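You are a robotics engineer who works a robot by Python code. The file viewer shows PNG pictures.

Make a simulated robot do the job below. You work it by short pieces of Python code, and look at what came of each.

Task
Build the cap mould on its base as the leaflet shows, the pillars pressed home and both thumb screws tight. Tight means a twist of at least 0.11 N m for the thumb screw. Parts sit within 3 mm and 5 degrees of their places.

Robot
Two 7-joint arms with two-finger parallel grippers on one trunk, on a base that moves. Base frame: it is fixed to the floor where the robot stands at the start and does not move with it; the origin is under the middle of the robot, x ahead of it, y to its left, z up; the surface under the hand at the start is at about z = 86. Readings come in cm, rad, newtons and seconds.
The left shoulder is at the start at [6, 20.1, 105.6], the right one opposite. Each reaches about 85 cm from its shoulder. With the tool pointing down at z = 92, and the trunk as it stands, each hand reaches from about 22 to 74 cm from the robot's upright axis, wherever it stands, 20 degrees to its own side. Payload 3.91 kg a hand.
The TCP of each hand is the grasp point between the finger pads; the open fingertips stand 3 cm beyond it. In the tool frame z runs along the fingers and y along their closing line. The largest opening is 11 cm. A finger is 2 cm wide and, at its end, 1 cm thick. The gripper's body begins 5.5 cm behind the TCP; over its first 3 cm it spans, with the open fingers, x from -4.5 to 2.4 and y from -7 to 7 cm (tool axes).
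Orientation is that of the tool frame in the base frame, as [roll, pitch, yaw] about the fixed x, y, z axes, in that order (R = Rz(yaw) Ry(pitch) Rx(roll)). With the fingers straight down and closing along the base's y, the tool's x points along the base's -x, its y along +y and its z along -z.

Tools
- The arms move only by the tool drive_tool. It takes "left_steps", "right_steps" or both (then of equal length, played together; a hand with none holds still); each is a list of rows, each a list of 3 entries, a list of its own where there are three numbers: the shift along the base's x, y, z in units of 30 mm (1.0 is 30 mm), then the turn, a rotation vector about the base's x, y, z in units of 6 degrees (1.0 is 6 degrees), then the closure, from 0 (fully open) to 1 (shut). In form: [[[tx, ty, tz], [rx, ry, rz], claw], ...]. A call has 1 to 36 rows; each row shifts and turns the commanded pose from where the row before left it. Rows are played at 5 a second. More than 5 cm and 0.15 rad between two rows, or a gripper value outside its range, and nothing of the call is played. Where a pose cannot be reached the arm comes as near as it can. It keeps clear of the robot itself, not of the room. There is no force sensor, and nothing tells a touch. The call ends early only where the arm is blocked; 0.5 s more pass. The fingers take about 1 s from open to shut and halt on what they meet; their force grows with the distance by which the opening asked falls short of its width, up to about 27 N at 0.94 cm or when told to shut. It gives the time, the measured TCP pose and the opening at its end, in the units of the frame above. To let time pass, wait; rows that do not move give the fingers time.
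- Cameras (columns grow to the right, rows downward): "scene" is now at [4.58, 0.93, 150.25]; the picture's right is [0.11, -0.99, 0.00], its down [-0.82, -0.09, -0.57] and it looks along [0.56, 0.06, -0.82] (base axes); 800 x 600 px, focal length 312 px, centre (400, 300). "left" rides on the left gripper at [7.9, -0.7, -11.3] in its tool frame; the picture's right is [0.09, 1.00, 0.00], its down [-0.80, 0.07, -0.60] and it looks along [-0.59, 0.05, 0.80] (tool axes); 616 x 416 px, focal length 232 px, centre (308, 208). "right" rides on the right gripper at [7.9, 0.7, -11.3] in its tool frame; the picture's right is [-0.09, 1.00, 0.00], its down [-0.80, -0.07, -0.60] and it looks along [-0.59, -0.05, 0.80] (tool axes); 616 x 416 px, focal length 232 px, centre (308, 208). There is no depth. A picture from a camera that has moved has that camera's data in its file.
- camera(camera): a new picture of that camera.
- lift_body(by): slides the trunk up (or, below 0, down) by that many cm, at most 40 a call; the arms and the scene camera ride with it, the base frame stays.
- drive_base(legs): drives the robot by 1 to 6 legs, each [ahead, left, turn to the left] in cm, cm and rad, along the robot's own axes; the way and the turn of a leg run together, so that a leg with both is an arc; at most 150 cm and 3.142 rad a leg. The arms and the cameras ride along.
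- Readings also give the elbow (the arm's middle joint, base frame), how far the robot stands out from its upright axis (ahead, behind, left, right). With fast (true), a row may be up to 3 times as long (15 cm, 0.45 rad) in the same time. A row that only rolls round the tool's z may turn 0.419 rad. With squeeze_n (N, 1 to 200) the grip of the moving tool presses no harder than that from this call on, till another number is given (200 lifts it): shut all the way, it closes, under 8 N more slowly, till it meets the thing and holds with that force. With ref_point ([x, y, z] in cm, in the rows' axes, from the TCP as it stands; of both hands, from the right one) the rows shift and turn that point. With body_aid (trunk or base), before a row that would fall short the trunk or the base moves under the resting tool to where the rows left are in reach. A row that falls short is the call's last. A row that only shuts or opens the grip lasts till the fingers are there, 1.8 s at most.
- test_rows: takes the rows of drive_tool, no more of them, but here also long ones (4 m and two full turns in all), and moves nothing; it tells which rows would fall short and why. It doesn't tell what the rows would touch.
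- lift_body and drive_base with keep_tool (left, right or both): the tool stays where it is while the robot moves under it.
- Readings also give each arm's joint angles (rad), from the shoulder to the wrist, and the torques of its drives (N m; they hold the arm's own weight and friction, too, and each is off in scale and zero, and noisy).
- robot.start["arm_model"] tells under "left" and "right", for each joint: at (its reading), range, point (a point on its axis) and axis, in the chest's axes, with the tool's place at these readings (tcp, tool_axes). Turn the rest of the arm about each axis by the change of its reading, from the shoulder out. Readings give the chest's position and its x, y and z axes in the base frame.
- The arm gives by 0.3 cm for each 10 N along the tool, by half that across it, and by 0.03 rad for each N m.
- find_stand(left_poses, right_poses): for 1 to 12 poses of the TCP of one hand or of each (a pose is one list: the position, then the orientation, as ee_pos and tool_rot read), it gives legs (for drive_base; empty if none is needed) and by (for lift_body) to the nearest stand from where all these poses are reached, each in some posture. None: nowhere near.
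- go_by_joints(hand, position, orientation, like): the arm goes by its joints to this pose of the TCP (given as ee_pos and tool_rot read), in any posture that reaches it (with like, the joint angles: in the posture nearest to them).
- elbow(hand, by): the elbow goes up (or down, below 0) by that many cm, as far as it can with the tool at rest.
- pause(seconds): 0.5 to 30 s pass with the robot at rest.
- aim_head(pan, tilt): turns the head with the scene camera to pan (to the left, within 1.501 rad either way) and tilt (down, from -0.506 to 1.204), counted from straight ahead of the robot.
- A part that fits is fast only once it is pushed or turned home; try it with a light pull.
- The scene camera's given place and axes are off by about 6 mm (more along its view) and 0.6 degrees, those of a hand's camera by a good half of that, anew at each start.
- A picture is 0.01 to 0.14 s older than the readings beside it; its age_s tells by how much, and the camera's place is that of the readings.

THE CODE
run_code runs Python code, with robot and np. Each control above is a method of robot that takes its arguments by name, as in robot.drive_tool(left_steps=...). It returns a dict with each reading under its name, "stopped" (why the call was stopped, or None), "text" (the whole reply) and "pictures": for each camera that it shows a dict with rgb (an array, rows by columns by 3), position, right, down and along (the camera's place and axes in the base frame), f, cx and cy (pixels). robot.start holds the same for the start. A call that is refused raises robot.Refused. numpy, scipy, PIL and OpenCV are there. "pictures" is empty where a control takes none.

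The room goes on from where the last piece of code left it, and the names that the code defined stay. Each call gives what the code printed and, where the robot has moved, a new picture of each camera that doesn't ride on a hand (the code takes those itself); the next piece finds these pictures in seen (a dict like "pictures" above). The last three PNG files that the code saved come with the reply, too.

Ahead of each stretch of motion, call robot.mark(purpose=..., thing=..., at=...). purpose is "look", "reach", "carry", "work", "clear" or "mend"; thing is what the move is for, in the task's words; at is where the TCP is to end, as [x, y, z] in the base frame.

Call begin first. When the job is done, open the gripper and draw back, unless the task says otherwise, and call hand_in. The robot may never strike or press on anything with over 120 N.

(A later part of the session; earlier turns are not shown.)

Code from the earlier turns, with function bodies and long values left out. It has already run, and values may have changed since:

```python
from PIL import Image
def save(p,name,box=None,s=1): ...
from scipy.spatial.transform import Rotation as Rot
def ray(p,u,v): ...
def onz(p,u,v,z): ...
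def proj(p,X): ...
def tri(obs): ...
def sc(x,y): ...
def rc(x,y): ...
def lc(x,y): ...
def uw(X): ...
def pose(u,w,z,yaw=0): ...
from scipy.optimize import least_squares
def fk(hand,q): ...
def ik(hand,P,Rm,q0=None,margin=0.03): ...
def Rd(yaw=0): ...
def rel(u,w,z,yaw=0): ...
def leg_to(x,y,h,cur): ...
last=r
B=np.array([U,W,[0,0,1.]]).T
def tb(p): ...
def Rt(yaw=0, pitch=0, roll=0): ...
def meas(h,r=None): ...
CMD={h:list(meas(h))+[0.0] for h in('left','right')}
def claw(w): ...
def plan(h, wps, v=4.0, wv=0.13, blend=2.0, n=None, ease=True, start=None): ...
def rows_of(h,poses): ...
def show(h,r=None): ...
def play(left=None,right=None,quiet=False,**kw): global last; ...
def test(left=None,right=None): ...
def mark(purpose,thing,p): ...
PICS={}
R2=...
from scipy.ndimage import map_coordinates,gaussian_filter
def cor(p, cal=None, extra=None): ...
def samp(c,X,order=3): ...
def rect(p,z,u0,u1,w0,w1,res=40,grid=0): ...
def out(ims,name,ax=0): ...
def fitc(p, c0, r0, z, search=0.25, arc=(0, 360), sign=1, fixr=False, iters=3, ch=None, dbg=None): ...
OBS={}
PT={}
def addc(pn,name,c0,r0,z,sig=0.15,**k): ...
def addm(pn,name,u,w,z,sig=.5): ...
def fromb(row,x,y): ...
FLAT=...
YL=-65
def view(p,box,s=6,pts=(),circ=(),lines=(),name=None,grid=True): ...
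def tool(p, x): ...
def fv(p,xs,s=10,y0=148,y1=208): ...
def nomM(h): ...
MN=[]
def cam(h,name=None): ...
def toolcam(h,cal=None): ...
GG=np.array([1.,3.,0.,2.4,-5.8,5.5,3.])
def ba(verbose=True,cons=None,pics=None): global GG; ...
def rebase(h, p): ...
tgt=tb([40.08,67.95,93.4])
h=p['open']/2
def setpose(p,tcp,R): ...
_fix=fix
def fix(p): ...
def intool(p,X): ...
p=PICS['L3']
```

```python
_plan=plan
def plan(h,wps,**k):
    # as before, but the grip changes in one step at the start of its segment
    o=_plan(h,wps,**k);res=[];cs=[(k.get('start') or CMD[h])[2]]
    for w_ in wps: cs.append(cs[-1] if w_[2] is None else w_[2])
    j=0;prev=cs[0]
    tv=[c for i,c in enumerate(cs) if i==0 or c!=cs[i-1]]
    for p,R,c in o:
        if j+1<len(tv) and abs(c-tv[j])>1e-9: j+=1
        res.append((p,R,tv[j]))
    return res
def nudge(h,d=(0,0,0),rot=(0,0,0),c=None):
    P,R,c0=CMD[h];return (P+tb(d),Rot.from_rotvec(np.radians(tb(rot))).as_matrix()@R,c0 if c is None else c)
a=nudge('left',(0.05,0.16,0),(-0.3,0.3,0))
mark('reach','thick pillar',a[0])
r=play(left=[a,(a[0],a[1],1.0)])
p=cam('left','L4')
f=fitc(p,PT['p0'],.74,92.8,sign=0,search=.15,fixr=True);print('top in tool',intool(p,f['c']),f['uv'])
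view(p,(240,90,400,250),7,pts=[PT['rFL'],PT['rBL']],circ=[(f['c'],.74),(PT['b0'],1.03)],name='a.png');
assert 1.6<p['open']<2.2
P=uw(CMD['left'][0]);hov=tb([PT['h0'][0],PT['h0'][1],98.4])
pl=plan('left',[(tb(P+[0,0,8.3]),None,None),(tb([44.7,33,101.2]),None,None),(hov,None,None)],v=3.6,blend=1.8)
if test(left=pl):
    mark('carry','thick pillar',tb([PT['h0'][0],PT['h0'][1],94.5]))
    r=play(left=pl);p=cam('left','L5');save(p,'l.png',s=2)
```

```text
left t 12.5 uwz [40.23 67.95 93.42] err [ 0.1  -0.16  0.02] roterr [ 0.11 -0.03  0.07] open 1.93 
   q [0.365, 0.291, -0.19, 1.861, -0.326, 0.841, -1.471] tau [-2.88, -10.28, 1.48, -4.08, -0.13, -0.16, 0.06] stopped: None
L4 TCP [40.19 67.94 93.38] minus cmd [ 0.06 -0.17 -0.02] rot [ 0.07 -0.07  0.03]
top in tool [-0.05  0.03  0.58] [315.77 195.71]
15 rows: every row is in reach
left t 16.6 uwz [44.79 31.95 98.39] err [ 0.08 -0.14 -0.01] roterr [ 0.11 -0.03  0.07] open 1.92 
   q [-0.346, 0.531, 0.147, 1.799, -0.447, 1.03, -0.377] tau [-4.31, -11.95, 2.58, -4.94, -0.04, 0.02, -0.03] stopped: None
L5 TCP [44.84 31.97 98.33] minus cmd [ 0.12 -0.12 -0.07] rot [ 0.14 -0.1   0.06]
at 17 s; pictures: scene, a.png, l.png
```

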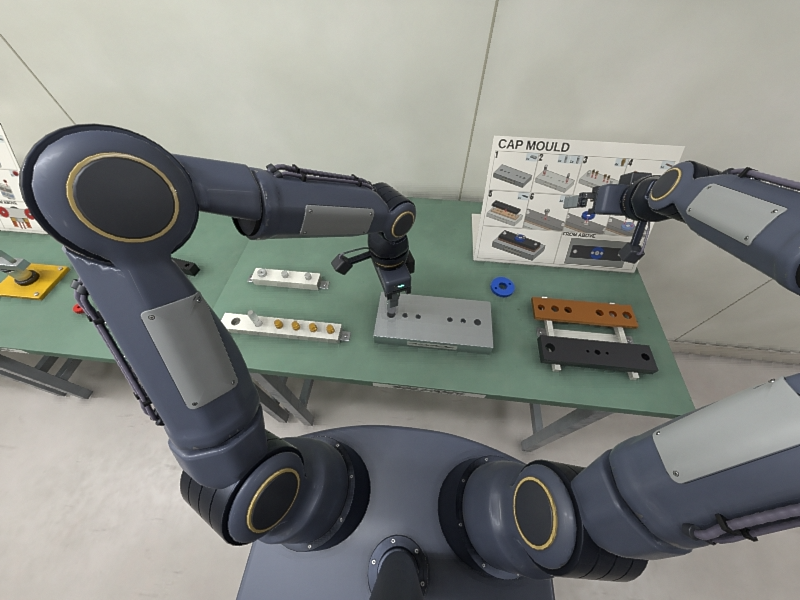

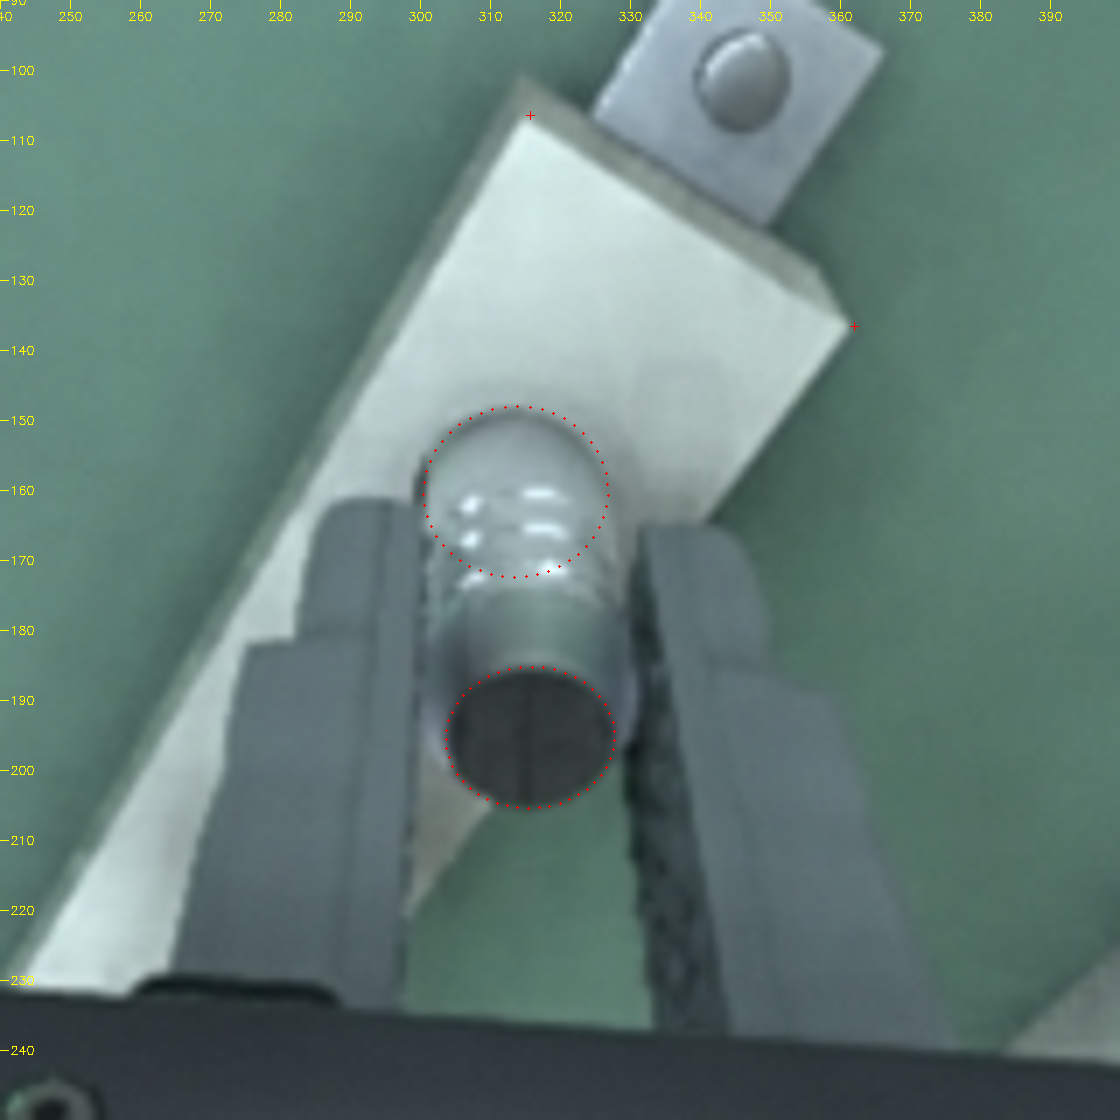

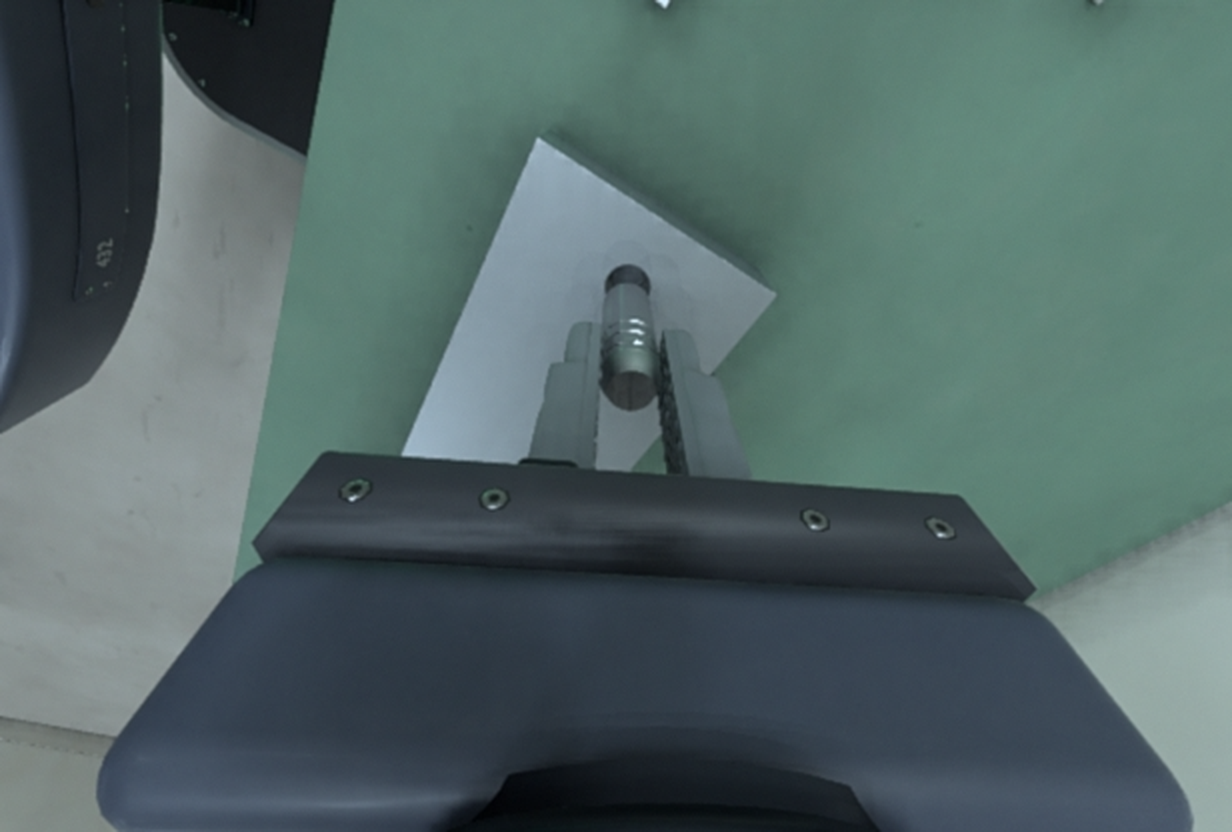

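```python
def fitl(p,A,Bp,z,search=.3,sign=0,n=40,iters=2):
    # straight edge on plane z from A to B; normal = left of A->B; returns point, direction
    c=cor(p);A=np.array(A[:2],float);Bp=np.array(Bp[:2],float)
    for it in range(iters):
        d=(Bp-A)/np.linalg.norm(Bp-A);nr=np.array([-d[1],d[0]]);s=search*(1 if it==0 else .5);rs=np.linspace(-s,s,41)
        base=np.linspace(A,Bp,n);X=np.concatenate([base[:,None,:]+rs[None,:,None]*nr,np.full((n,41,1),z)],-1)
        I=gaussian_filter(samp(c,X),(1.,1.,0),mode='nearest');G=np.gradient(I,axis=1)
        g=np.linalg.norm(G,axis=-1) if sign==0 else sign*G.sum(-1)
        k=np.argmax(g[:,1:-1],1)+1;ii=np.arange(n);a,b,e=g[ii,k-1],g[ii,k],g[ii,k+1]
        rr=rs[k]+np.clip(.5*(a-e)/np.minimum(a-2*b+e,-1e-9),-1,1)*(rs[1]-rs[0]);t=np.linspace(0,1,n)
        so=least_squares(lambda x:x[0]*(1-t)+x[1]*t-rr,[np.median(rr)]*2,loss='soft_l1',f_scale=.01)
        A=A+nr*so.x[0];Bp=Bp+nr*so.x[1]
    return A,Bp,np.median(np.abs(so.fun))
def isect(l1,l2):
    t=np.linalg.solve(np.array([l1[1]-l1[0],l2[0]-l2[1]]).T,l2[0]-l1[0]);return l1[0]+t[0]*(l1[1]-l1[0])
def addcorner(pn,name,C,d1,d2,z,L1=3,L2=3,sig=.2,search=.3,add=True,sign=(0,0)):
    p=PICS[pn];C=np.array(C[:2],float);d1=np.array(d1,float);d2=np.array(d2,float)
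    l1=fitl(p,C+d1*.5,C+d1*L1,z,search,sign[0]);l2=fitl(p,C+d2*.5,C+d2*L2,z,search,sign[1]);X=np.r_[isect(l1,l2),z]
    print(pn,name,X,'res %.3f %.3f'%(l1[2],l2[2]))
    if add: OBS[(pn,name)]=(proj(cor(p),X),sig);PT.setdefault(name,X)
    return X
CMD['left'][0]=CMD['left'][0]+tb([.1,-.14,-.03]);CMD['left'][1]=Rot.from_rotvec(np.radians(tb([.12,-.06,.06]))).as_matrix()@CMD['left'][1]
p=PICS['L5'];print(onz(cor(p),269.5,69,89.46),onz(cor(p),388,147,89.46))
for pn in('L5','R1','S2','L1'):
    addcorner(pn,'cFL',[38.75,35.4],[1,-.012],[-.012,-1],89.46,5,5,sig=.2 if pn=='L5' else .35)
    addcorner(pn,'cBL',[50.75,35.25],[-1,.012],[-.012,-1],89.46,5,3.5,sig=.2 if pn=='L5' else .35)
FLAT[0]+=['cFL','cBL']
f=addc('L5','h0',PT['h0'],1.01,89.46,arc=(40,180),fixr=True,search=.2,sig=.25)
ba('hc')
view(p,(270,110,360,220),11,circ=[(PT['h0'],1.01),(tool(p,[-.05,0,.58]),.74,(0,255,0)),(tool(p,[-.02,0,7.0]),.95,(0,255,0))],name='a.png');print('hole in tool',intool(p,PT['h0']),'tcp',tool(p,[0,0,0]))
```

```text
[38.95 35.32 89.46] [50.76 35.17 89.46]
L5 cFL [38.89 35.33 89.46] res 0.002 0.002
L5 cBL [50.85 35.17 89.46] res 0.003 0.005
R1 cFL [38.76 35.36 89.46] res 0.003 0.020
R1 cBL [50.72 35.22 89.46] res 0.001 0.022
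S2 cFL [38.75 35.39 89.46] res 0.028 0.031
S2 cBL [50.76 35.22 89.46] res 0.032 0.032
L1 cFL [38.74 35.4  89.46] res 0.010 0.027
L1 cBL [50.75 35.26 89.46] res 0.018 0.036
L5 h0 [44.81 32.06 89.46] d=2.020 res 0.007
GG [ 0.95  2.99  0.09  2.33 -6.38  4.6   2.52] finger res [[-0.0, -0.1], [0.2, 0.0], [0.2, -0.2], [-0.4, 0.1], [0.1, 0.4], [0.2, -0.0], [-0.2, -0.0], [0.1, 0.3], [0.2, -0.1], [0.1, -0.2], [0.3, -0.1]]
scene [ 0.21  0.11 -0.42] [-0.15  0.21  0.18] sd [0.12 0.2  0.14] [0.16 0.1  0.08]
left [-0.43  0.11  0.06] [ 0.15 -0.08 -0.13] sd [0.02 0.06 0.1 ] [0.1  0.07 0.07]
right [-0.   -0.28 -0.1 ] [-0.04  0.07 -0.51] sd [0.02 0.06 0.1 ] [0.11 0.07 0.07]
  L0 [-0.01 -0.    0.  ] [ 0.    0.   -0.01] rms px 0.08 max 0.15
  L1 [-0.02 -0.   -0.  ] [-0.01  0.02  0.01] rms px 0.14 max 0.30
  L2 [ 0.07 -0.02  0.  ] [-0.01 -0.02  0.  ] rms px 0.14 max 0.39
  L3 [-0.    0.02  0.01] [ 0.01 -0.    0.  ] rms px 0.06 max 0.17
  L5 [-0.06  0.03  0.01] [0.01 0.02 0.  ] rms px 0.04 max 0.06
  R0 [ 0.05 -0.02 -0.03] [-0.   -0.02 -0.  ] rms px 0.09 max 0.26
  R1 [-0.03  0.01  0.02] [-0.03  0.01  0.01] rms px 0.07 max 0.27
  S0 [-0.01  0.    0.  ] [ 0.01  0.01 -0.01] rms px 0.06 max 0.16
  S1 [ 0.   -0.   -0.01] [ 0.    0.   -0.01] rms px 0.04 max 0.08
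  S2 [-0.   -0.01  0.01] [-0.01 -0.    0.01] rms px 0.08 max 0.21
cBL [50.79 35.21 89.44] [0.06 0.04 0.11]
cFL [38.81 35.36 89.44] [0.05 0.04 0.11]
h0 [44.75 32.08 89.44] [0.05 0.04 0.11]
h1 [44.72 28.9  89.44] [0.05 0.04 0.11]
h2 [44.68 25.88 89.44] [0.05 0.04 0.11]
h3 [44.59 18.67 89.44] [0.06 0.05 0.11]
h4 [44.55 15.68 89.44] [0.06 0.05 0.11]
h5 [44.52 12.47 89.44] [0.06 0.05 0.11]
hole in tool [0.1  0.05 8.89] tcp [44.78 32.   98.34]
at 17 s; pictures: a.png
```

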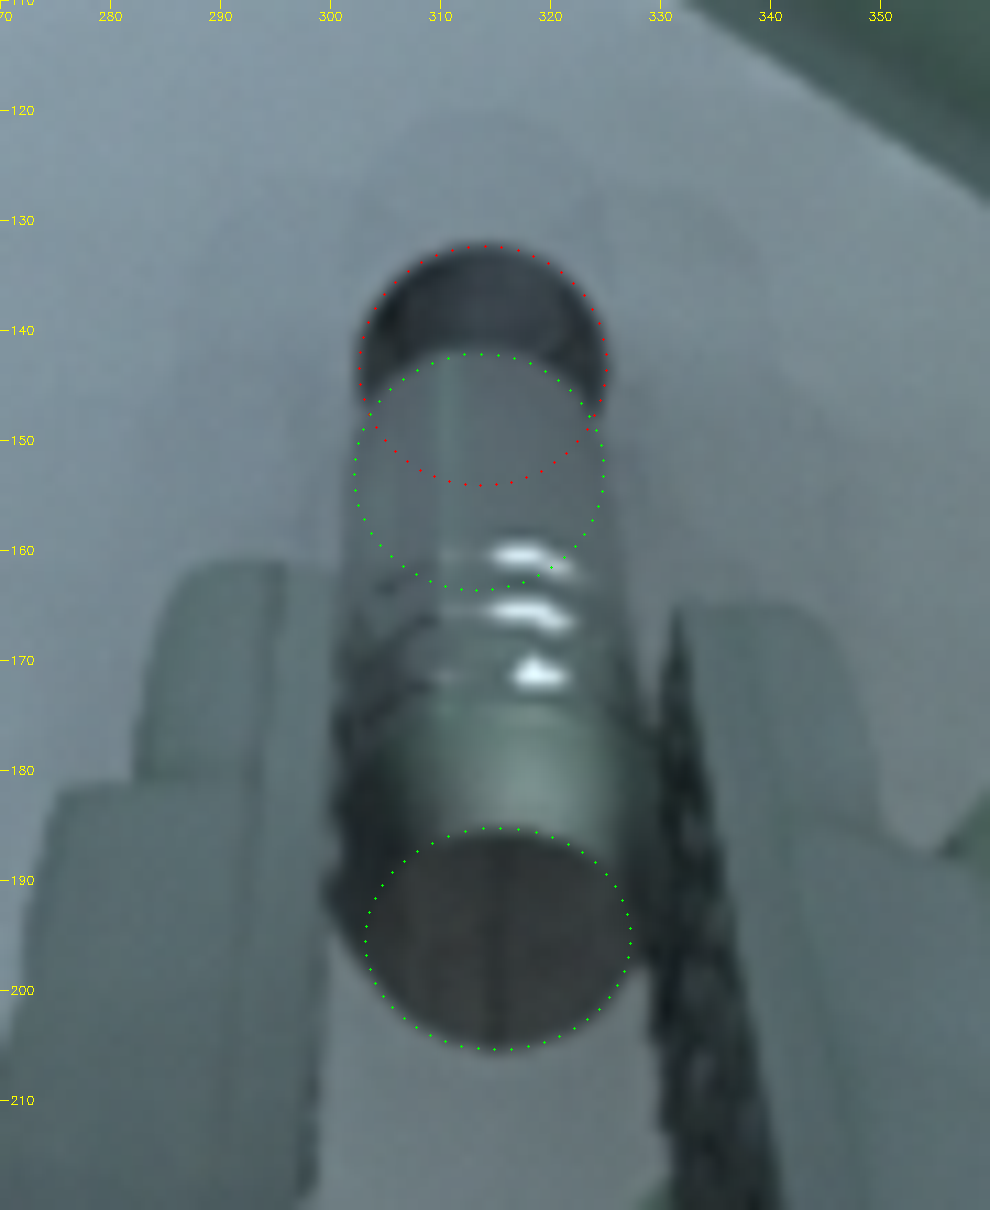

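```python
def jac(h,q):
    p,R,pts=fk(h,q);J=[]
    for i in range(7):
        dq=np.array(q,float);dq[i]+=1e-5;p2,R2,_=fk(h,dq);J.append(np.r_[(p2-p)/1e-5/100,Rot.from_matrix(R2@R.T).as_rotvec()/1e-5])
    return np.array(J).T
def wrench(h,r,r0):
    # force on the tool from the room, from the change of the drive torques (rough: friction)
    J=jac(h,r[h+'_joint angles']);dt=np.array(r[h+'_joint torques'])-np.array(r0[h+'_joint torques'])
    return -np.linalg.lstsq(J.T,dt,rcond=None)[0]
r0=last;P=uw(CMD['left'][0]);xy=P[:2]+[-.03,.13];print(P,xy)
mark('carry','thick pillar',tb([*xy,94.3]))
r=play(left=[(tb([*xy,z]),CMD['left'][1],1.) for z in(97.9,97.3,96.8,96.45,96.15,95.85)])
print(wrench('left',r,r0))
p=cam('left','L6');view(p,(270,110,360,220),8,circ=[(PT['h0'],1.01),(tool(p,[-.05,0,.58]),.74,(0,255,0))],name='a.png');
```

```text
[44.81 31.95 98.37] [44.78 32.08]
left t 18.2 uwz [44.8  32.02 95.88] err [ 0.02 -0.06  0.03] roterr [ 0.19 -0.27  0.01] open 1.92 
   q [-0.344, 0.571, 0.127, 1.836, -0.476, 0.955, -0.353] tau [-4.67, -10.91, 3.02, -3.79, 0.38, 0.0, 0.03] stopped: None
[ 2.53  1.16  2.37  0.11  0.2  -0.06]
L6 TCP [44.77 32.06 95.82] minus cmd [-0.02 -0.03 -0.03] rot [ 0.25 -0.31 -0.03]
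at 18 s; pictures: scene, a.png
```

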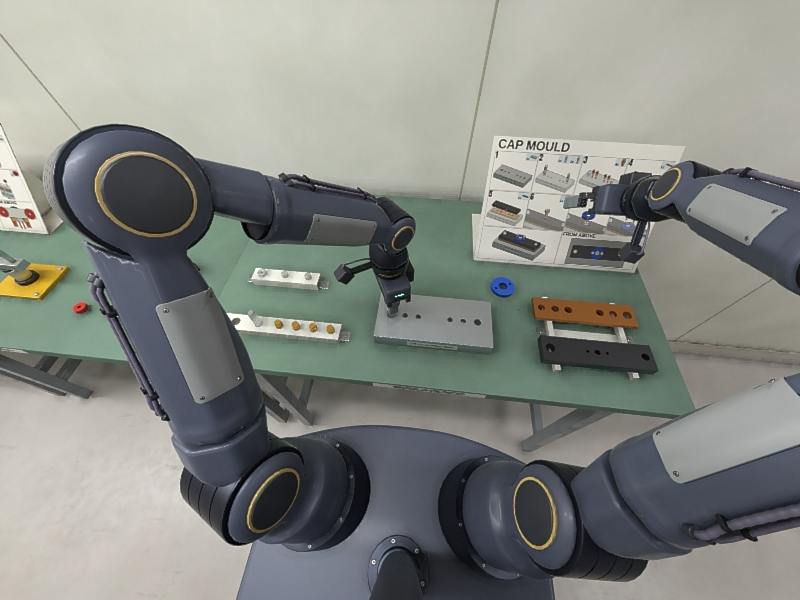

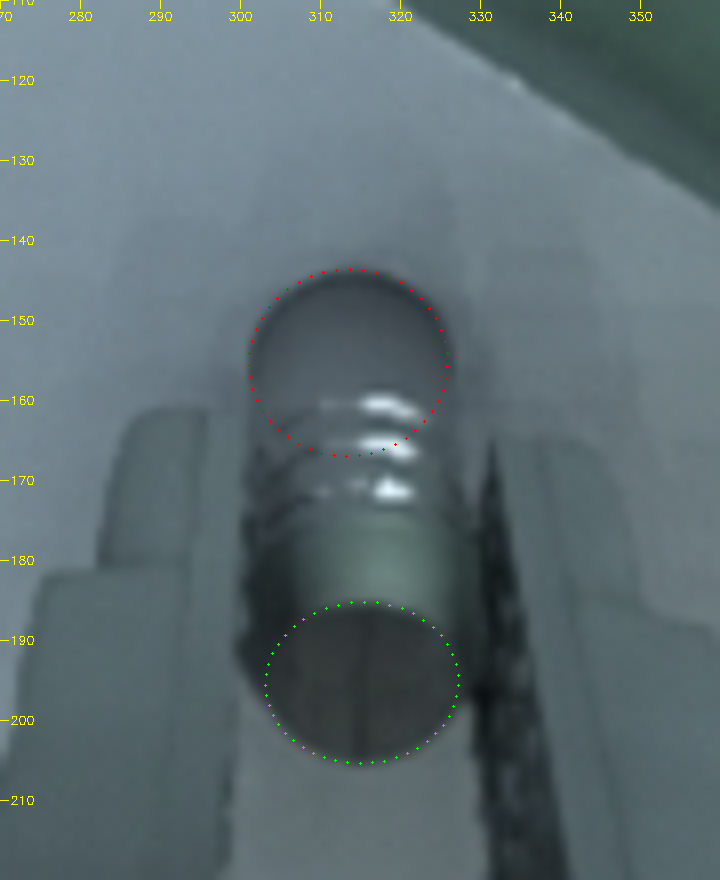

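```python
def topin(p,z,r,c0=(0,0),**k):
    # a held part's flat top (circle at tool depth z), in tool coordinates
    X=tool(p,[c0[0],c0[1],z]);f=fitc(p,X,r,X[2],sign=0,search=k.pop('search',.15),**k);return intool(p,f['c']),f['uv'],f['r']
r0=last
mark('work','thick pillar',tb([*xy,94.3]))
Rf=nudge('left',rot=(-.2,.2,0))[1]
r=play(left=[(tb([*xy,z]),Rf,1.) for z in(95.5,95.1,94.7,94.3,94.0)])
print(wrench('left',r,r0))
p=cam('left','L7');print(topin(p,.58,.74,fixr=True))
view(p,(270,110,360,220),8,circ=[(PT['h0'],1.01),(tool(p,[-.05,0,.58]),.74,(0,255,0))],name='a.png');
```

```text
left t 19.5 uwz [44.79 32.09 94.1 ] err [0.   0.01 0.1 ] roterr [ 0.26 -0.46  0.01] open 1.92 
   q [-0.335, 0.602, 0.115, 1.854, -0.494, 0.902, -0.342] tau [-5.95, -10.33, 3.09, -3.21, 0.65, 0.38, 0.07] stopped: None
[ 1.68  3.01 -0.05 -1.09  0.15 -0.26]
L7 TCP [44.84 32.09 94.09] minus cmd [0.05 0.01 0.09] rot [ 0.28 -0.45  0.01]
(array([-0.05,  0.02,  0.58]), array([315.59, 195.71]), 0.74)
at 19 s; pictures: scene, a.png
```

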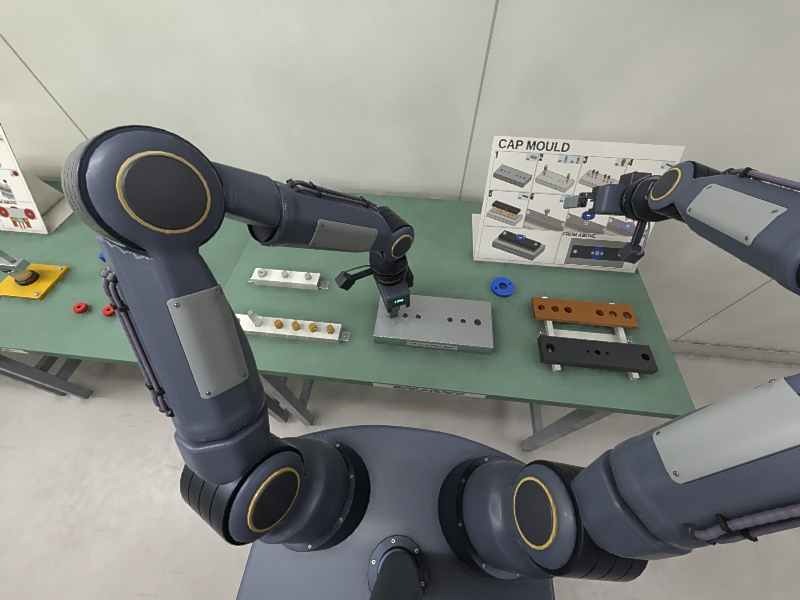

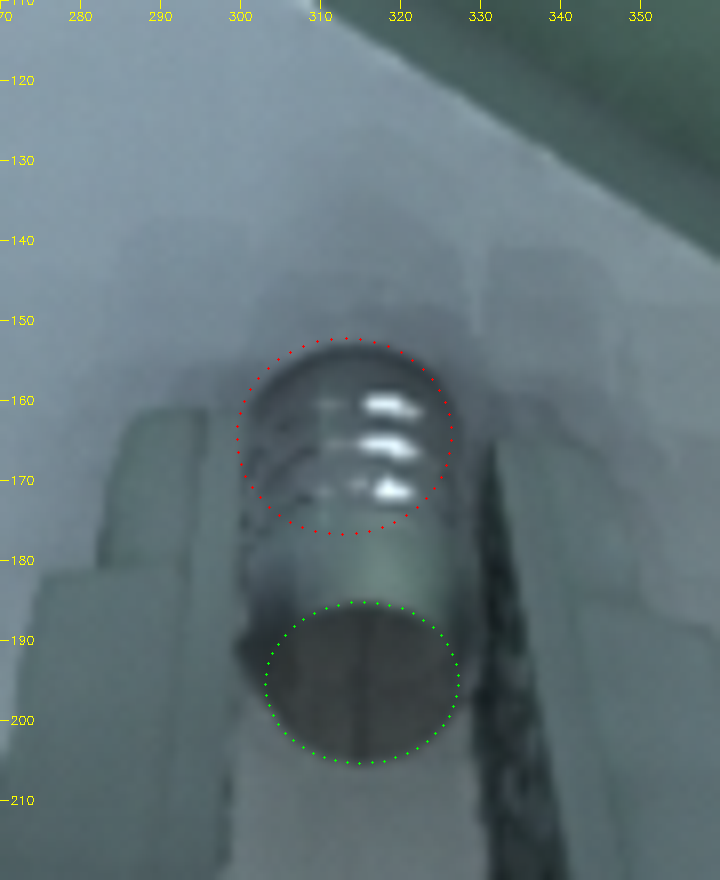

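```python
r=play(left=[(tb([*xy,z]),Rf,1.) for z in(93.7,93.45,93.2)])
print(wrench('left',r,r0))
p=cam('left','L8');print(topin(p,.58,.74,fixr=True))
view(p,(270,110,360,220),8,circ=[(PT['h0'],1.01),(tool(p,[-.05,0,.58]),.74,(0,255,0))],name='a.png');
```

```text
left t 20.2 uwz [44.79 32.08 94.1 ] err [ 0.01 -0.    0.9 ] roterr [ 0.39 -0.47  0.01] open 1.92 
   q [-0.337, 0.607, 0.115, 1.848, -0.496, 0.904, -0.34] tau [-3.99, -3.19, 2.27, -0.41, 0.73, -1.08, 0.05] stopped: None
[-1.2   5.66 21.29 -0.23  0.33 -0.09]
L8 TCP [44.84 32.08 94.09] minus cmd [0.06 0.   0.89] rot [ 0.39 -0.49  0.03]
(array([-0.05,  0.03,  0.58]), array([315.7 , 195.75]), 0.74)
at 20 s; pictures: scene, a.png
```

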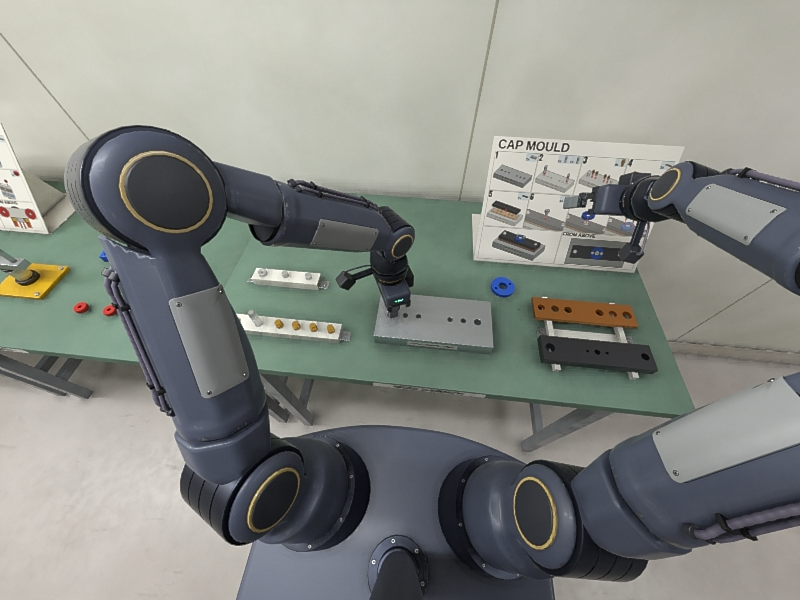

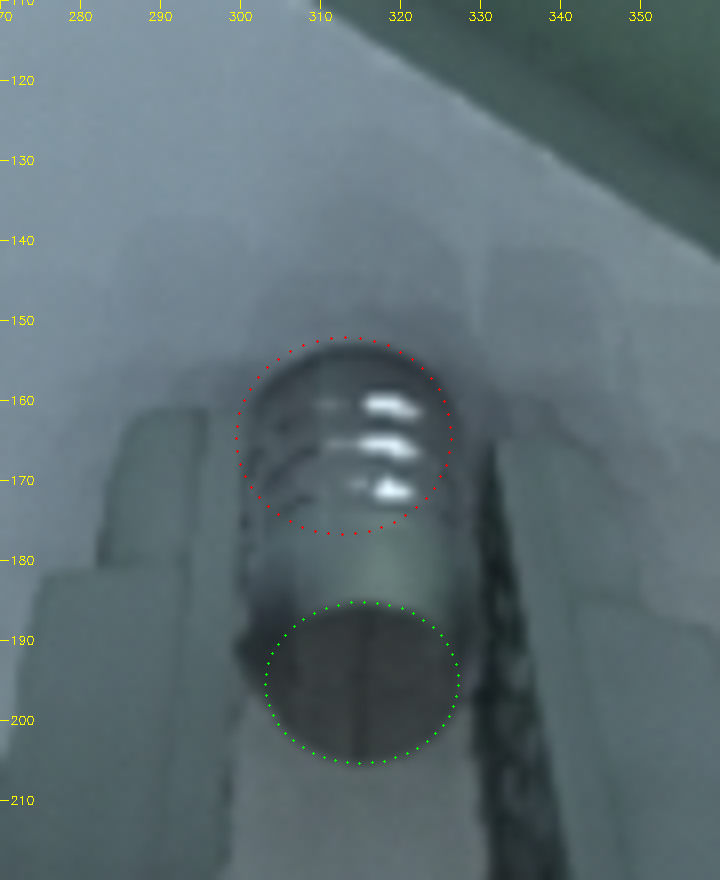

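```python
def corners(pn):
    a=addcorner(pn,'cFL',PT['cFL'],[1,-.012],[-.012,-1],PT['cFL'][2],5,5,add=False)
    b=addcorner(pn,'cBL',PT['cBL'],[-1,.012],[-.012,-1],PT['cFL'][2],5,2.5,add=False)
    c=cor(PICS[pn]);return proj(c,a),proj(c,b)
r=play(left=[(tb([*xy,z]),Rf,1.) for z in(92.95,92.7)])
print(wrench('left',r,r0))
p=cam('left','L9');print(topin(p,.58,.74,fixr=True))
for n in('L7','L8','L9'): print(corners(n))
p=PICS['R1'];uv=proj(cor(p),PT['h0']).astype(int)
ims=[view(p,(uv[0]-12,uv[1]-12,uv[0]+12,uv[1]+12),20,circ=[(PT['h0'],1.01)]+([(PT['h0']-[0,0,d],1.01,(0,255,0))] if d else []),grid=False) for d in(0,2.4,2.8)]
out(ims,'a.png',1)
```

```text
left t 20.9 uwz [44.78 32.   93.39] err [-0.01 -0.08  0.69] roterr [ 0.16 -0.64  0.18] open 1.93 
   q [-0.333, 0.618, 0.112, 1.852, -0.499, 0.888, -0.339] tau [-2.38, -3.49, 1.16, -0.14, 0.34, -0.73, 0.01] stopped: None
[-1.42  1.16 21.64  0.31  0.23  0.05]
L9 TCP [44.7  32.   93.44] minus cmd [-0.08 -0.08  0.74] rot [ 0.18 -0.59  0.13]
(array([-0.11,  0.03,  0.58]), array([315.65, 196.46]), 0.74)
L7 cFL [38.93 35.34 89.44] res 0.002 0.002
L7 cBL [50.95 35.19 89.44] res 0.002 0.004
(array([258.45,  78.23]), array([403.49, 170.37]))
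L8 cFL [38.93 35.35 89.44] res 0.002 0.002
L8 cBL [50.95 35.18 89.44] res 0.003 0.005
(array([258.49,  78.08]), array([403.43, 170.35]))
L9 cFL [38.76 35.35 89.44] res 0.002 0.001
L9 cBL [50.69 35.2  89.44] res 0.003 0.004
(array([256.75,  77.54]), array([406.07, 172.44]))
at 21 s; pictures: scene, a.png
```

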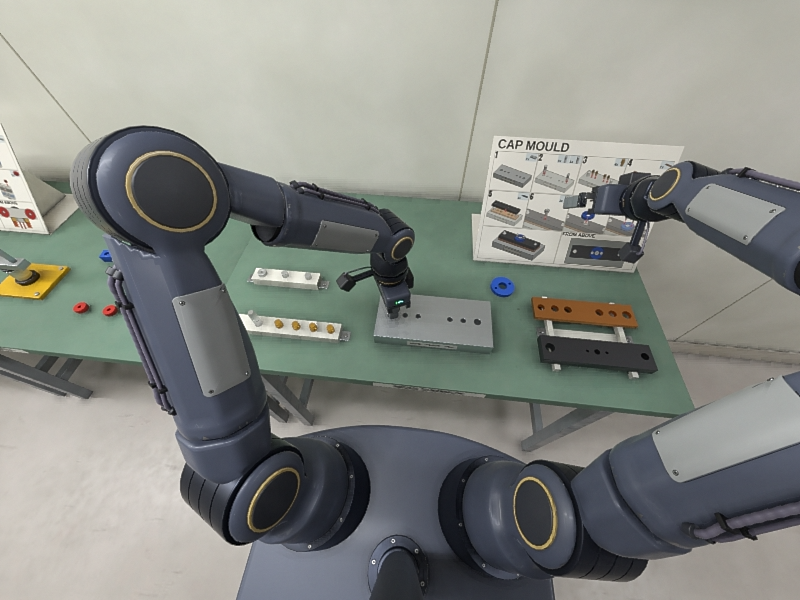

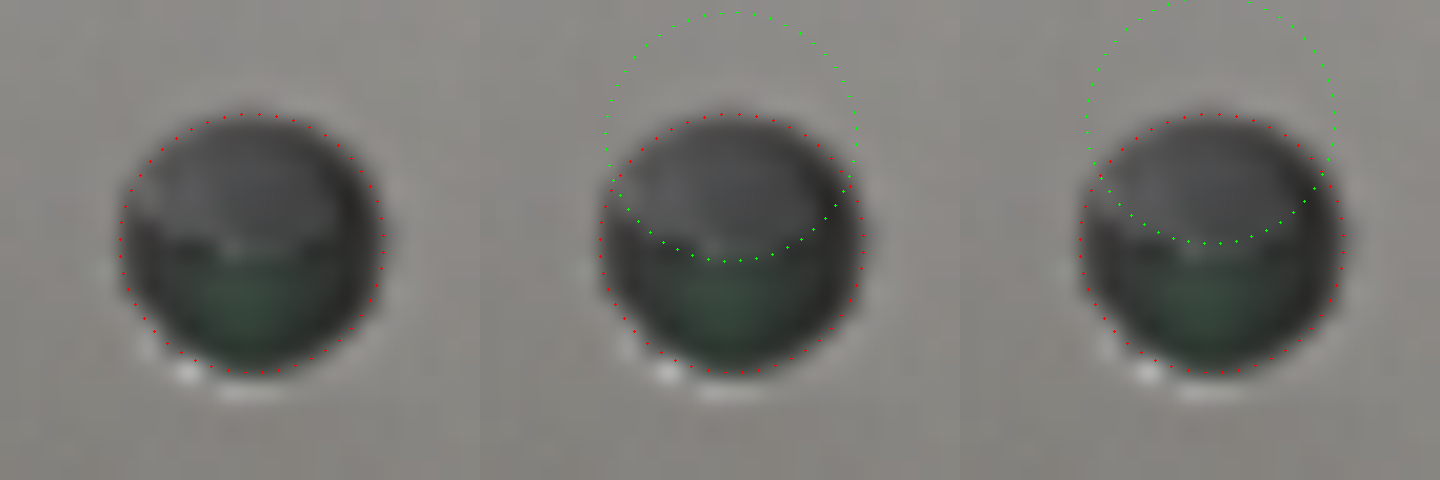

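```python
out([view(PICS[n],(275,135,355,220),9,circ=[(PT['h0'],1.01),(PT['h0']+[0,0,4.07],.74,(0,255,0))]) for n in('L8','L9')],'a.png',1)
```

```text
at 21 s; pictures: a.png
```

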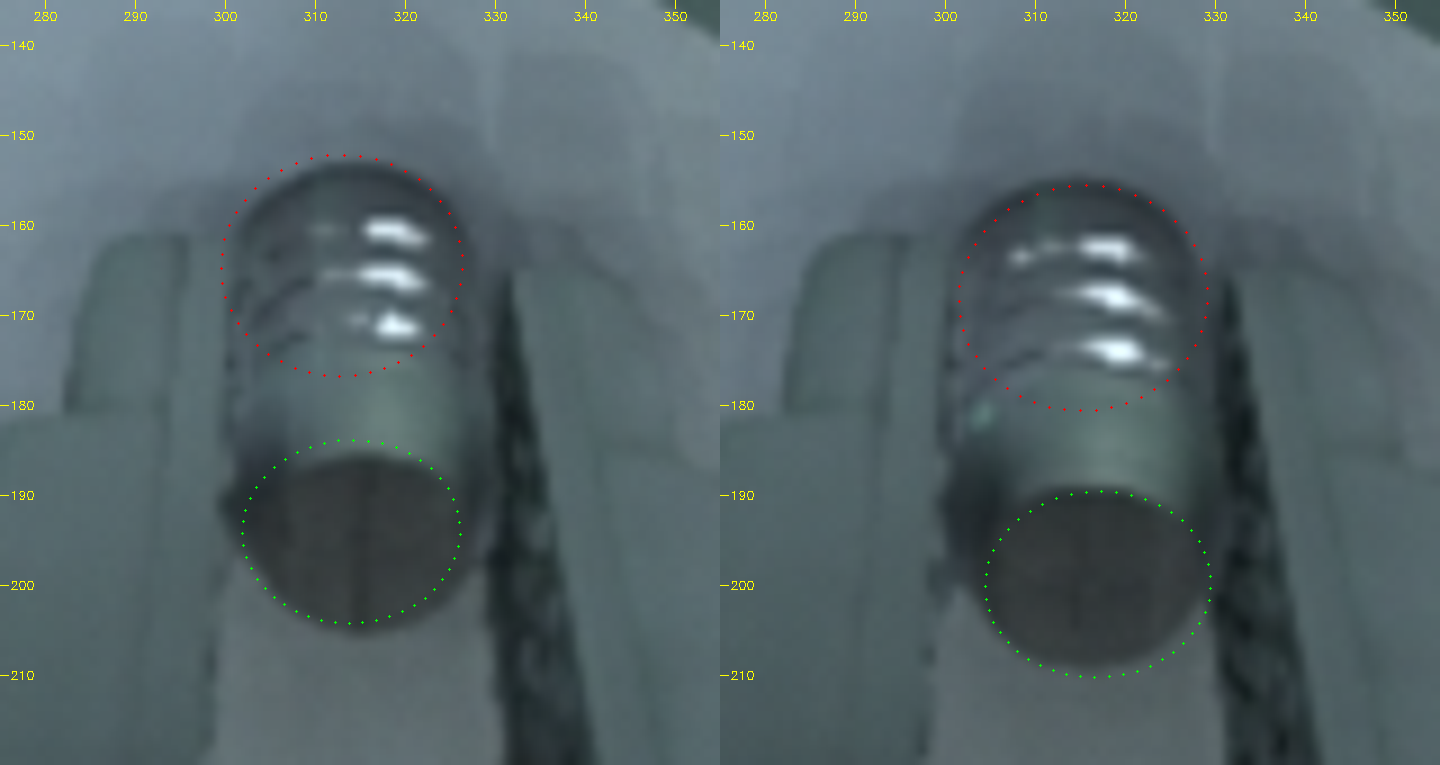

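```python
def pnp(pn,obs=None,st=.08,sr=.0012,quiet=False):
    p=PICS[pn];obs=obs or {k[1]:v for k,v in OBS.items() if k[0]==pn}
    X=np.array([PT[k] for k in obs]);uv=np.array([v[0] for v in obs.values()]);sg=np.array([v[1] for v in obs.values()])[:,None]
    s=least_squares(lambda e:np.r_[((proj(cor(p,extra=e),X)-uv)/sg).ravel(),e[:3]/st,e[3:]/sr],np.zeros(6),loss='soft_l1',f_scale=2.,x_scale=[.1]*3+[.001]*3)
    p['extra']=s.x
    if not quiet: print(pn,'pnp',s.x[:3],np.degrees(s.x[3:]),'max px %.2f'%np.abs(proj(cor(p),X)-uv).max(),'TCP',tool(p,[0,0,0]))
def locL(pn):
    a,b=corners(pn);OBS[(pn,'cFL')]=(a,.12);OBS[(pn,'cBL')]=(b,.12);pnp(pn,st=.2)
for n in('L6','L7','L8','L9'): locL(n)
z0=tool(PICS['L9'],[0,0,0])[2]
r=play(left=[(tb([*xy,z]),Rf,1.) for z in(93.2,z0,z0+.25)])
print(wrench('left',r,r0))
p=cam('left','L10');locL('L10')
for n,z in(('L8',.58),('L9',.15),('L10',.15)): print(topin(PICS[n],z,.74,fixr=True,search=.25))
```

```text
L6 cFL [38.88 35.35 89.44] res 0.004 0.003
L6 cBL [50.84 35.21 89.44] res 0.003 0.005
L6 pnp [-0.07  0.01  0.03] [ 0.  0. -0.] max px 0.00 TCP [44.7  32.06 95.85]
L7 cFL [38.93 35.34 89.44] res 0.002 0.002
L7 cBL [50.95 35.19 89.44] res 0.002 0.004
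L7 pnp [-0.12  0.   -0.05] [0.   0.01 0.03] max px 0.03 TCP [44.72 32.1  94.04]
L8 cFL [38.93 35.35 89.44] res 0.002 0.002
L8 cBL [50.95 35.18 89.44] res 0.003 0.005
L8 pnp [-0.13  0.   -0.05] [0.   0.01 0.05] max px 0.04 TCP [44.72 32.09 94.04]
L9 cFL [38.76 35.35 89.44] res 0.002 0.001
L9 cBL [50.69 35.2  89.44] res 0.003 0.004
L9 pnp [0.05 0.02 0.07] [ 0. -0. -0.] max px 0.00 TCP [44.76 32.02 93.52]
left t 21.7 uwz [44.78 32.   93.39] err [-0.01 -0.08 -0.38] roterr [ 0.14 -0.59  0.07] open 1.94 
   q [-0.335, 0.613, 0.112, 1.857, -0.497, 0.887, -0.339] tau [-5.98, -15.04, 3.93, -4.49, 0.58, 0.55, -0.01] stopped: None
[  5.21  -2.46 -11.5    0.16   0.57  -0.04]
L10 TCP [44.7  32.   93.44] minus cmd [-0.09 -0.08 -0.33] rot [ 0.14 -0.53  0.07]
L10 cFL [38.76 35.36 89.44] res 0.002 0.002
L10 cBL [50.69 35.2  89.44] res 0.003 0.004
L10 pnp [0.05 0.02 0.07] [0.   0.01 0.04] max px 0.03 TCP [44.75 32.02 93.51]
(array([-0.05,  0.03,  0.58]), array([315.81, 195.76]), 0.74)
(array([-0.04,  0.03,  0.15]), array([316.  , 199.49]), 0.74)
(array([-0.04,  0.03,  0.15]), array([315.95, 199.52]), 0.74)
at 22 s; pictures: scene
```

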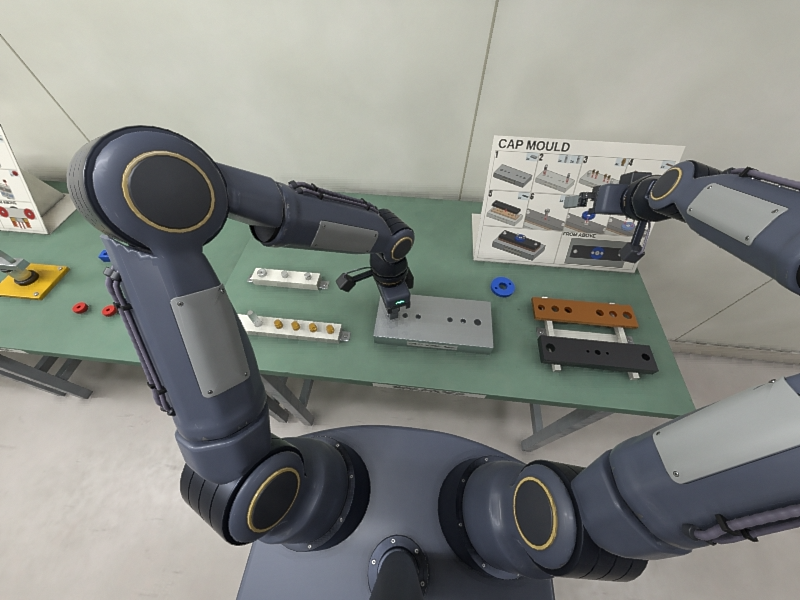

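```python
np.set_printoptions(precision=3)
for n in('L5','L6','L7','L8','L9','L10'):
    p=PICS[n];X=tool(p,[-.04,.02,.58 if n in('L5','L6','L7','L8') else .15]);f=fitc(p,X,.74,X[2],sign=0,search=.15,fixr=True)
    o,d=ray(cor(p),*f['uv']);t=((PT['h0']-o)[:2]@d[:2])/(d[:2]@d[:2])
    g=fitc(p,PT['h0'],1.01,89.44,arc=(50,175),fixr=True,search=.12)
    print(n,'hole in tool',intool(p,PT['h0']),'top uv',f['uv'],'top on axis',o+t*d,'rim',g['c'][:2])
p=PICS['L5']
for z in(6.8,6.9,7.0,7.1,7.2):
    X=tool(p,[0,0,z]);f=fitc(p,X,.98,X[2],sign=-1,arc=(70,160),fixr=True,search=.15);print(z,intool(p,f['c']))
p=PICS['R1']
for d in(2.2,2.4,2.6,2.8):
    f=fitc(p,PT['h0'],1.01,89.44-d,sign=-1,ch=[1,-.5,1],arc=(-50,50),fixr=True,search=.2);print(d,f['c']-PT['h0'])
# leaflet, rectified
Lp=PICS['R2'];im=Image.fromarray(R2['rgb'][:270,60:560][::-1,::-1])
im.crop((85,210,245,270)).resize((1600,600),Image.BICUBIC).save('b.png')
out([view(PICS[n],(295,145,335,190),16,grid=True) for n in('L8','L10')],'a.png',1)
```

```text
L5 hole in tool [0.099 0.051 8.893] top uv [315.658 195.72 ] top on axis [44.741 32.078 97.975] rim [44.744 32.089]
L6 hole in tool [-0.007  0.044  6.407] top uv [315.543 195.699] top on axis [44.712 32.059 95.332] rim [44.725 32.1  ]
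L7 hole in tool [-0.021  0.022  4.597] top uv [315.589 195.709] top on axis [44.746 32.082 93.496] rim [44.724 32.11 ]
L8 hole in tool [-0.016  0.02   4.594] top uv [315.7   195.746] top on axis [44.747 32.083 93.512] rim [44.721 32.105]
L9 hole in tool [0.077 0.014 4.075] top uv [315.855 199.479] top on axis [44.741 32.079 93.512] rim [44.718 32.103]
L10 hole in tool [0.077 0.022 4.065] top uv [315.89  199.512] top on axis [44.741 32.079 93.503] rim [44.715 32.103]
6.8 [ 0.071 -0.024  6.8  ]
6.9 [ 0.034 -0.018  6.9  ]
7.0 [-0.002 -0.012  7.   ]
7.1 [-0.038 -0.006  7.1  ]
7.2 [-0.074 -0.     7.2  ]
2.2 [-0.088 -0.037 -2.203]
2.4 [-0.014 -0.041 -2.403]
2.6 [ 0.06  -0.045 -2.603]
2.8 [ 0.134 -0.049 -2.803]
at 22 s; pictures: b.png, a.png
```

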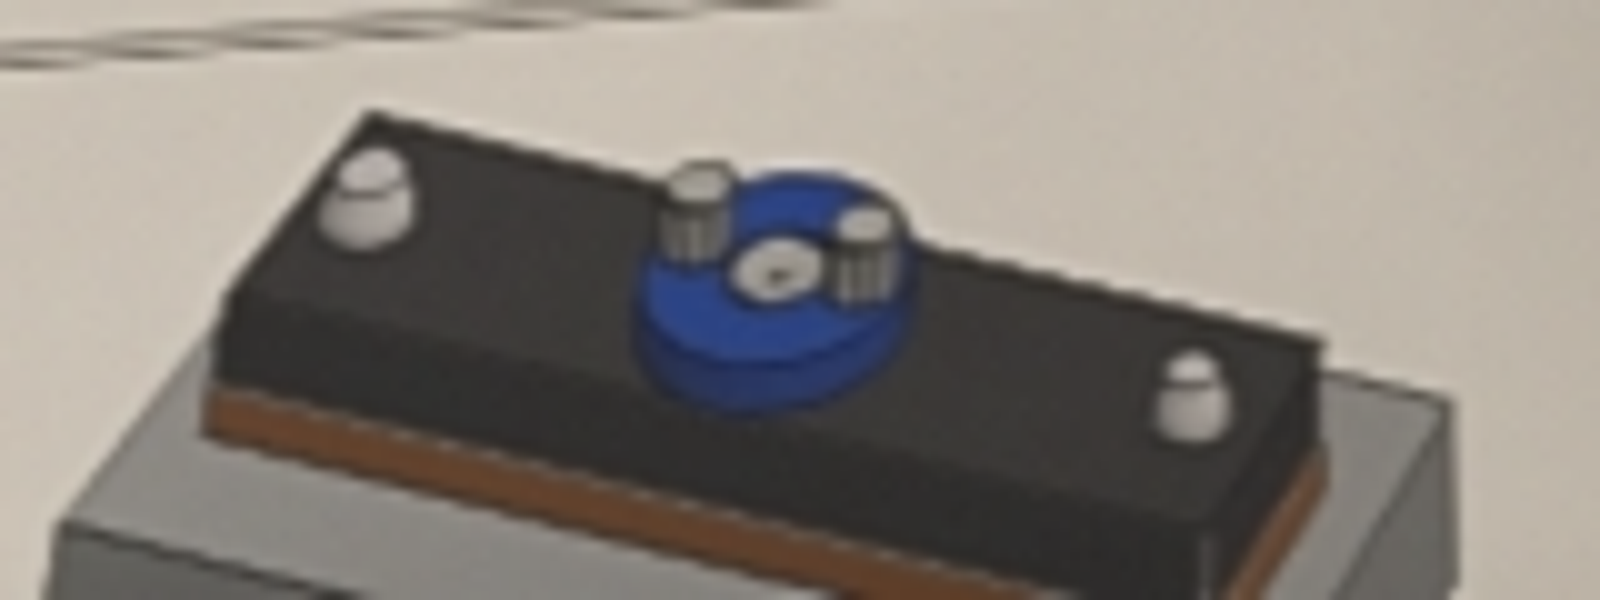

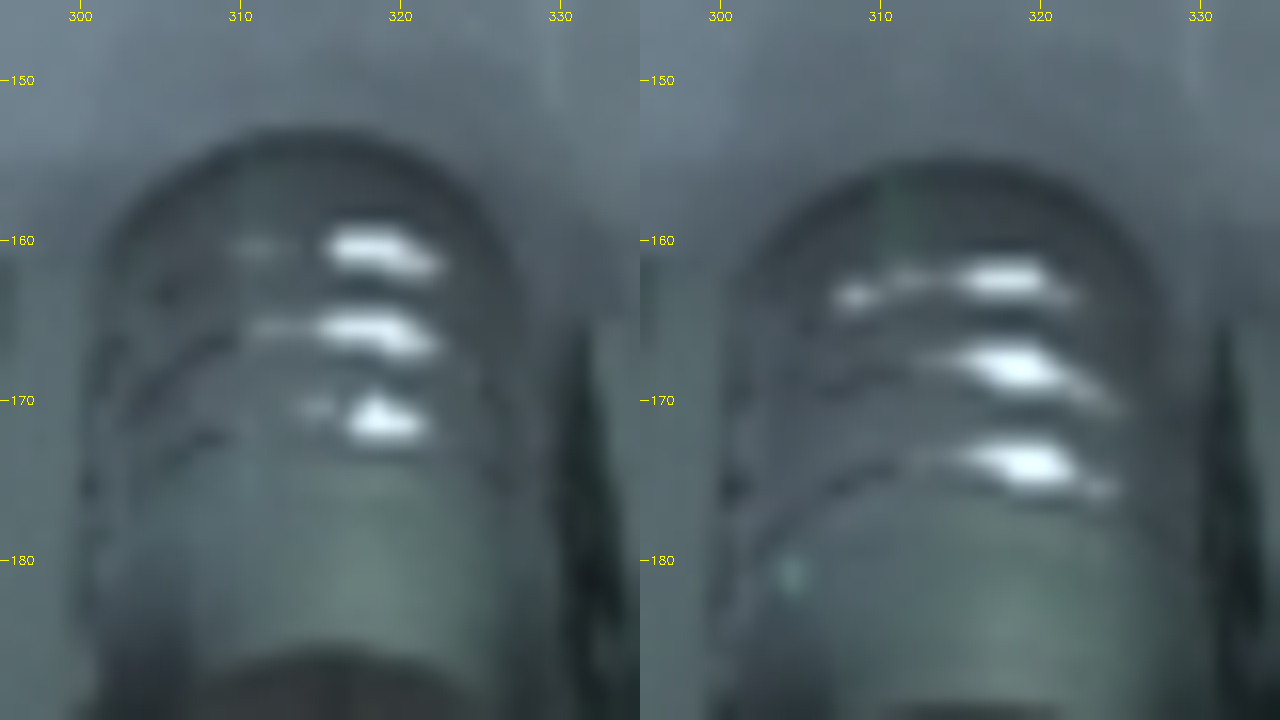

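```python
np.set_printoptions(precision=2)
RL=Rot.from_rotvec(np.radians(tb([-.25,.3,0]))).as_matrix()@Rt(YL)   # allows for the wrist's lag on the way down
P=uw(CMD['left'][0])
mark('clear','thick pillar',tb([P[0],P[1],98.5]))
play(left=[(tb([P[0]-.02,P[1]-.04,93.55]),CMD['left'][1],1.),(tb([P[0]-.02,P[1]-.04,93.55]),CMD['left'][1],claw(3.3))],quiet=True)
g=[PT['p1'][0],PT['p1'][1],93.4]
pl=plan('left',[(tb([P[0],P[1],99.]),None,None),(tb([g[0],g[1],99.]),RL,None),(tb(g),None,None)],v=3.6,blend=1.6)
if test(left=pl):
    mark('reach','thin pillar',tb(g));r=play(left=pl)
    p=cam('left','L11')
    f=addc('L11','p1',PT['p1'],.57,92.8,sign=0,search=.2,sig=.25)
    addc('L11','b0',PT['b0'],1.04,87.9,sign=1,search=.25,sig=.15)
    addcorner('L11','rFL',PT['rFL'],[1,-.012],[-.012,-1],87.9,3,3);addcorner('L11','rBL',PT['rBL'],[-1,.012],[-.012,-1],87.9,3,3)
    pnp('L11');print('top in tool',intool(p,PT['p1']))
    view(p,(240,20,400,240),5,pts=[PT['rFL'],PT['rBL']],circ=[(PT['p1'],.57),(PT['b0'],1.03),(PT['p1']*[1,1,0]+[0,0,87.9],.83)],name='a.png');
```

```text
14 rows: every row is in reach
left t 26.7 uwz [40.21 62.21 93.35] err [ 0.06 -0.15 -0.05] roterr [ 0.03 -0.24  0.18] open 3.32 
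   q [0.286, 0.262, -0.113, 1.974, -0.405, 0.81, -1.255] tau [-3.14, -9.65, 1.52, -4.21, -0.11, 0.03, 0.06] stopped: None
L11 TCP [40.19 62.22 93.3 ] minus cmd [ 0.03 -0.14 -0.1 ] rot [ 0.05 -0.27  0.14]
L11 p1 [40.09 62.37 92.8 ] d=1.075 res 0.010
L11 b0 [40.16 67.85 87.9 ] d=2.124 res 0.003
L11 rFL [38.2  71.37 87.9 ] res 0.001 0.002
L11 rBL [42.2  71.34 87.9 ] res 0.001 0.001
L11 pnp [0.03 0.03 0.02] [-0.    0.03 -0.01] max px 0.66 TCP [40.21 62.25 93.32]
top in tool [ 0.13 -0.    0.53]
at 27 s; pictures: scene, a.png
```

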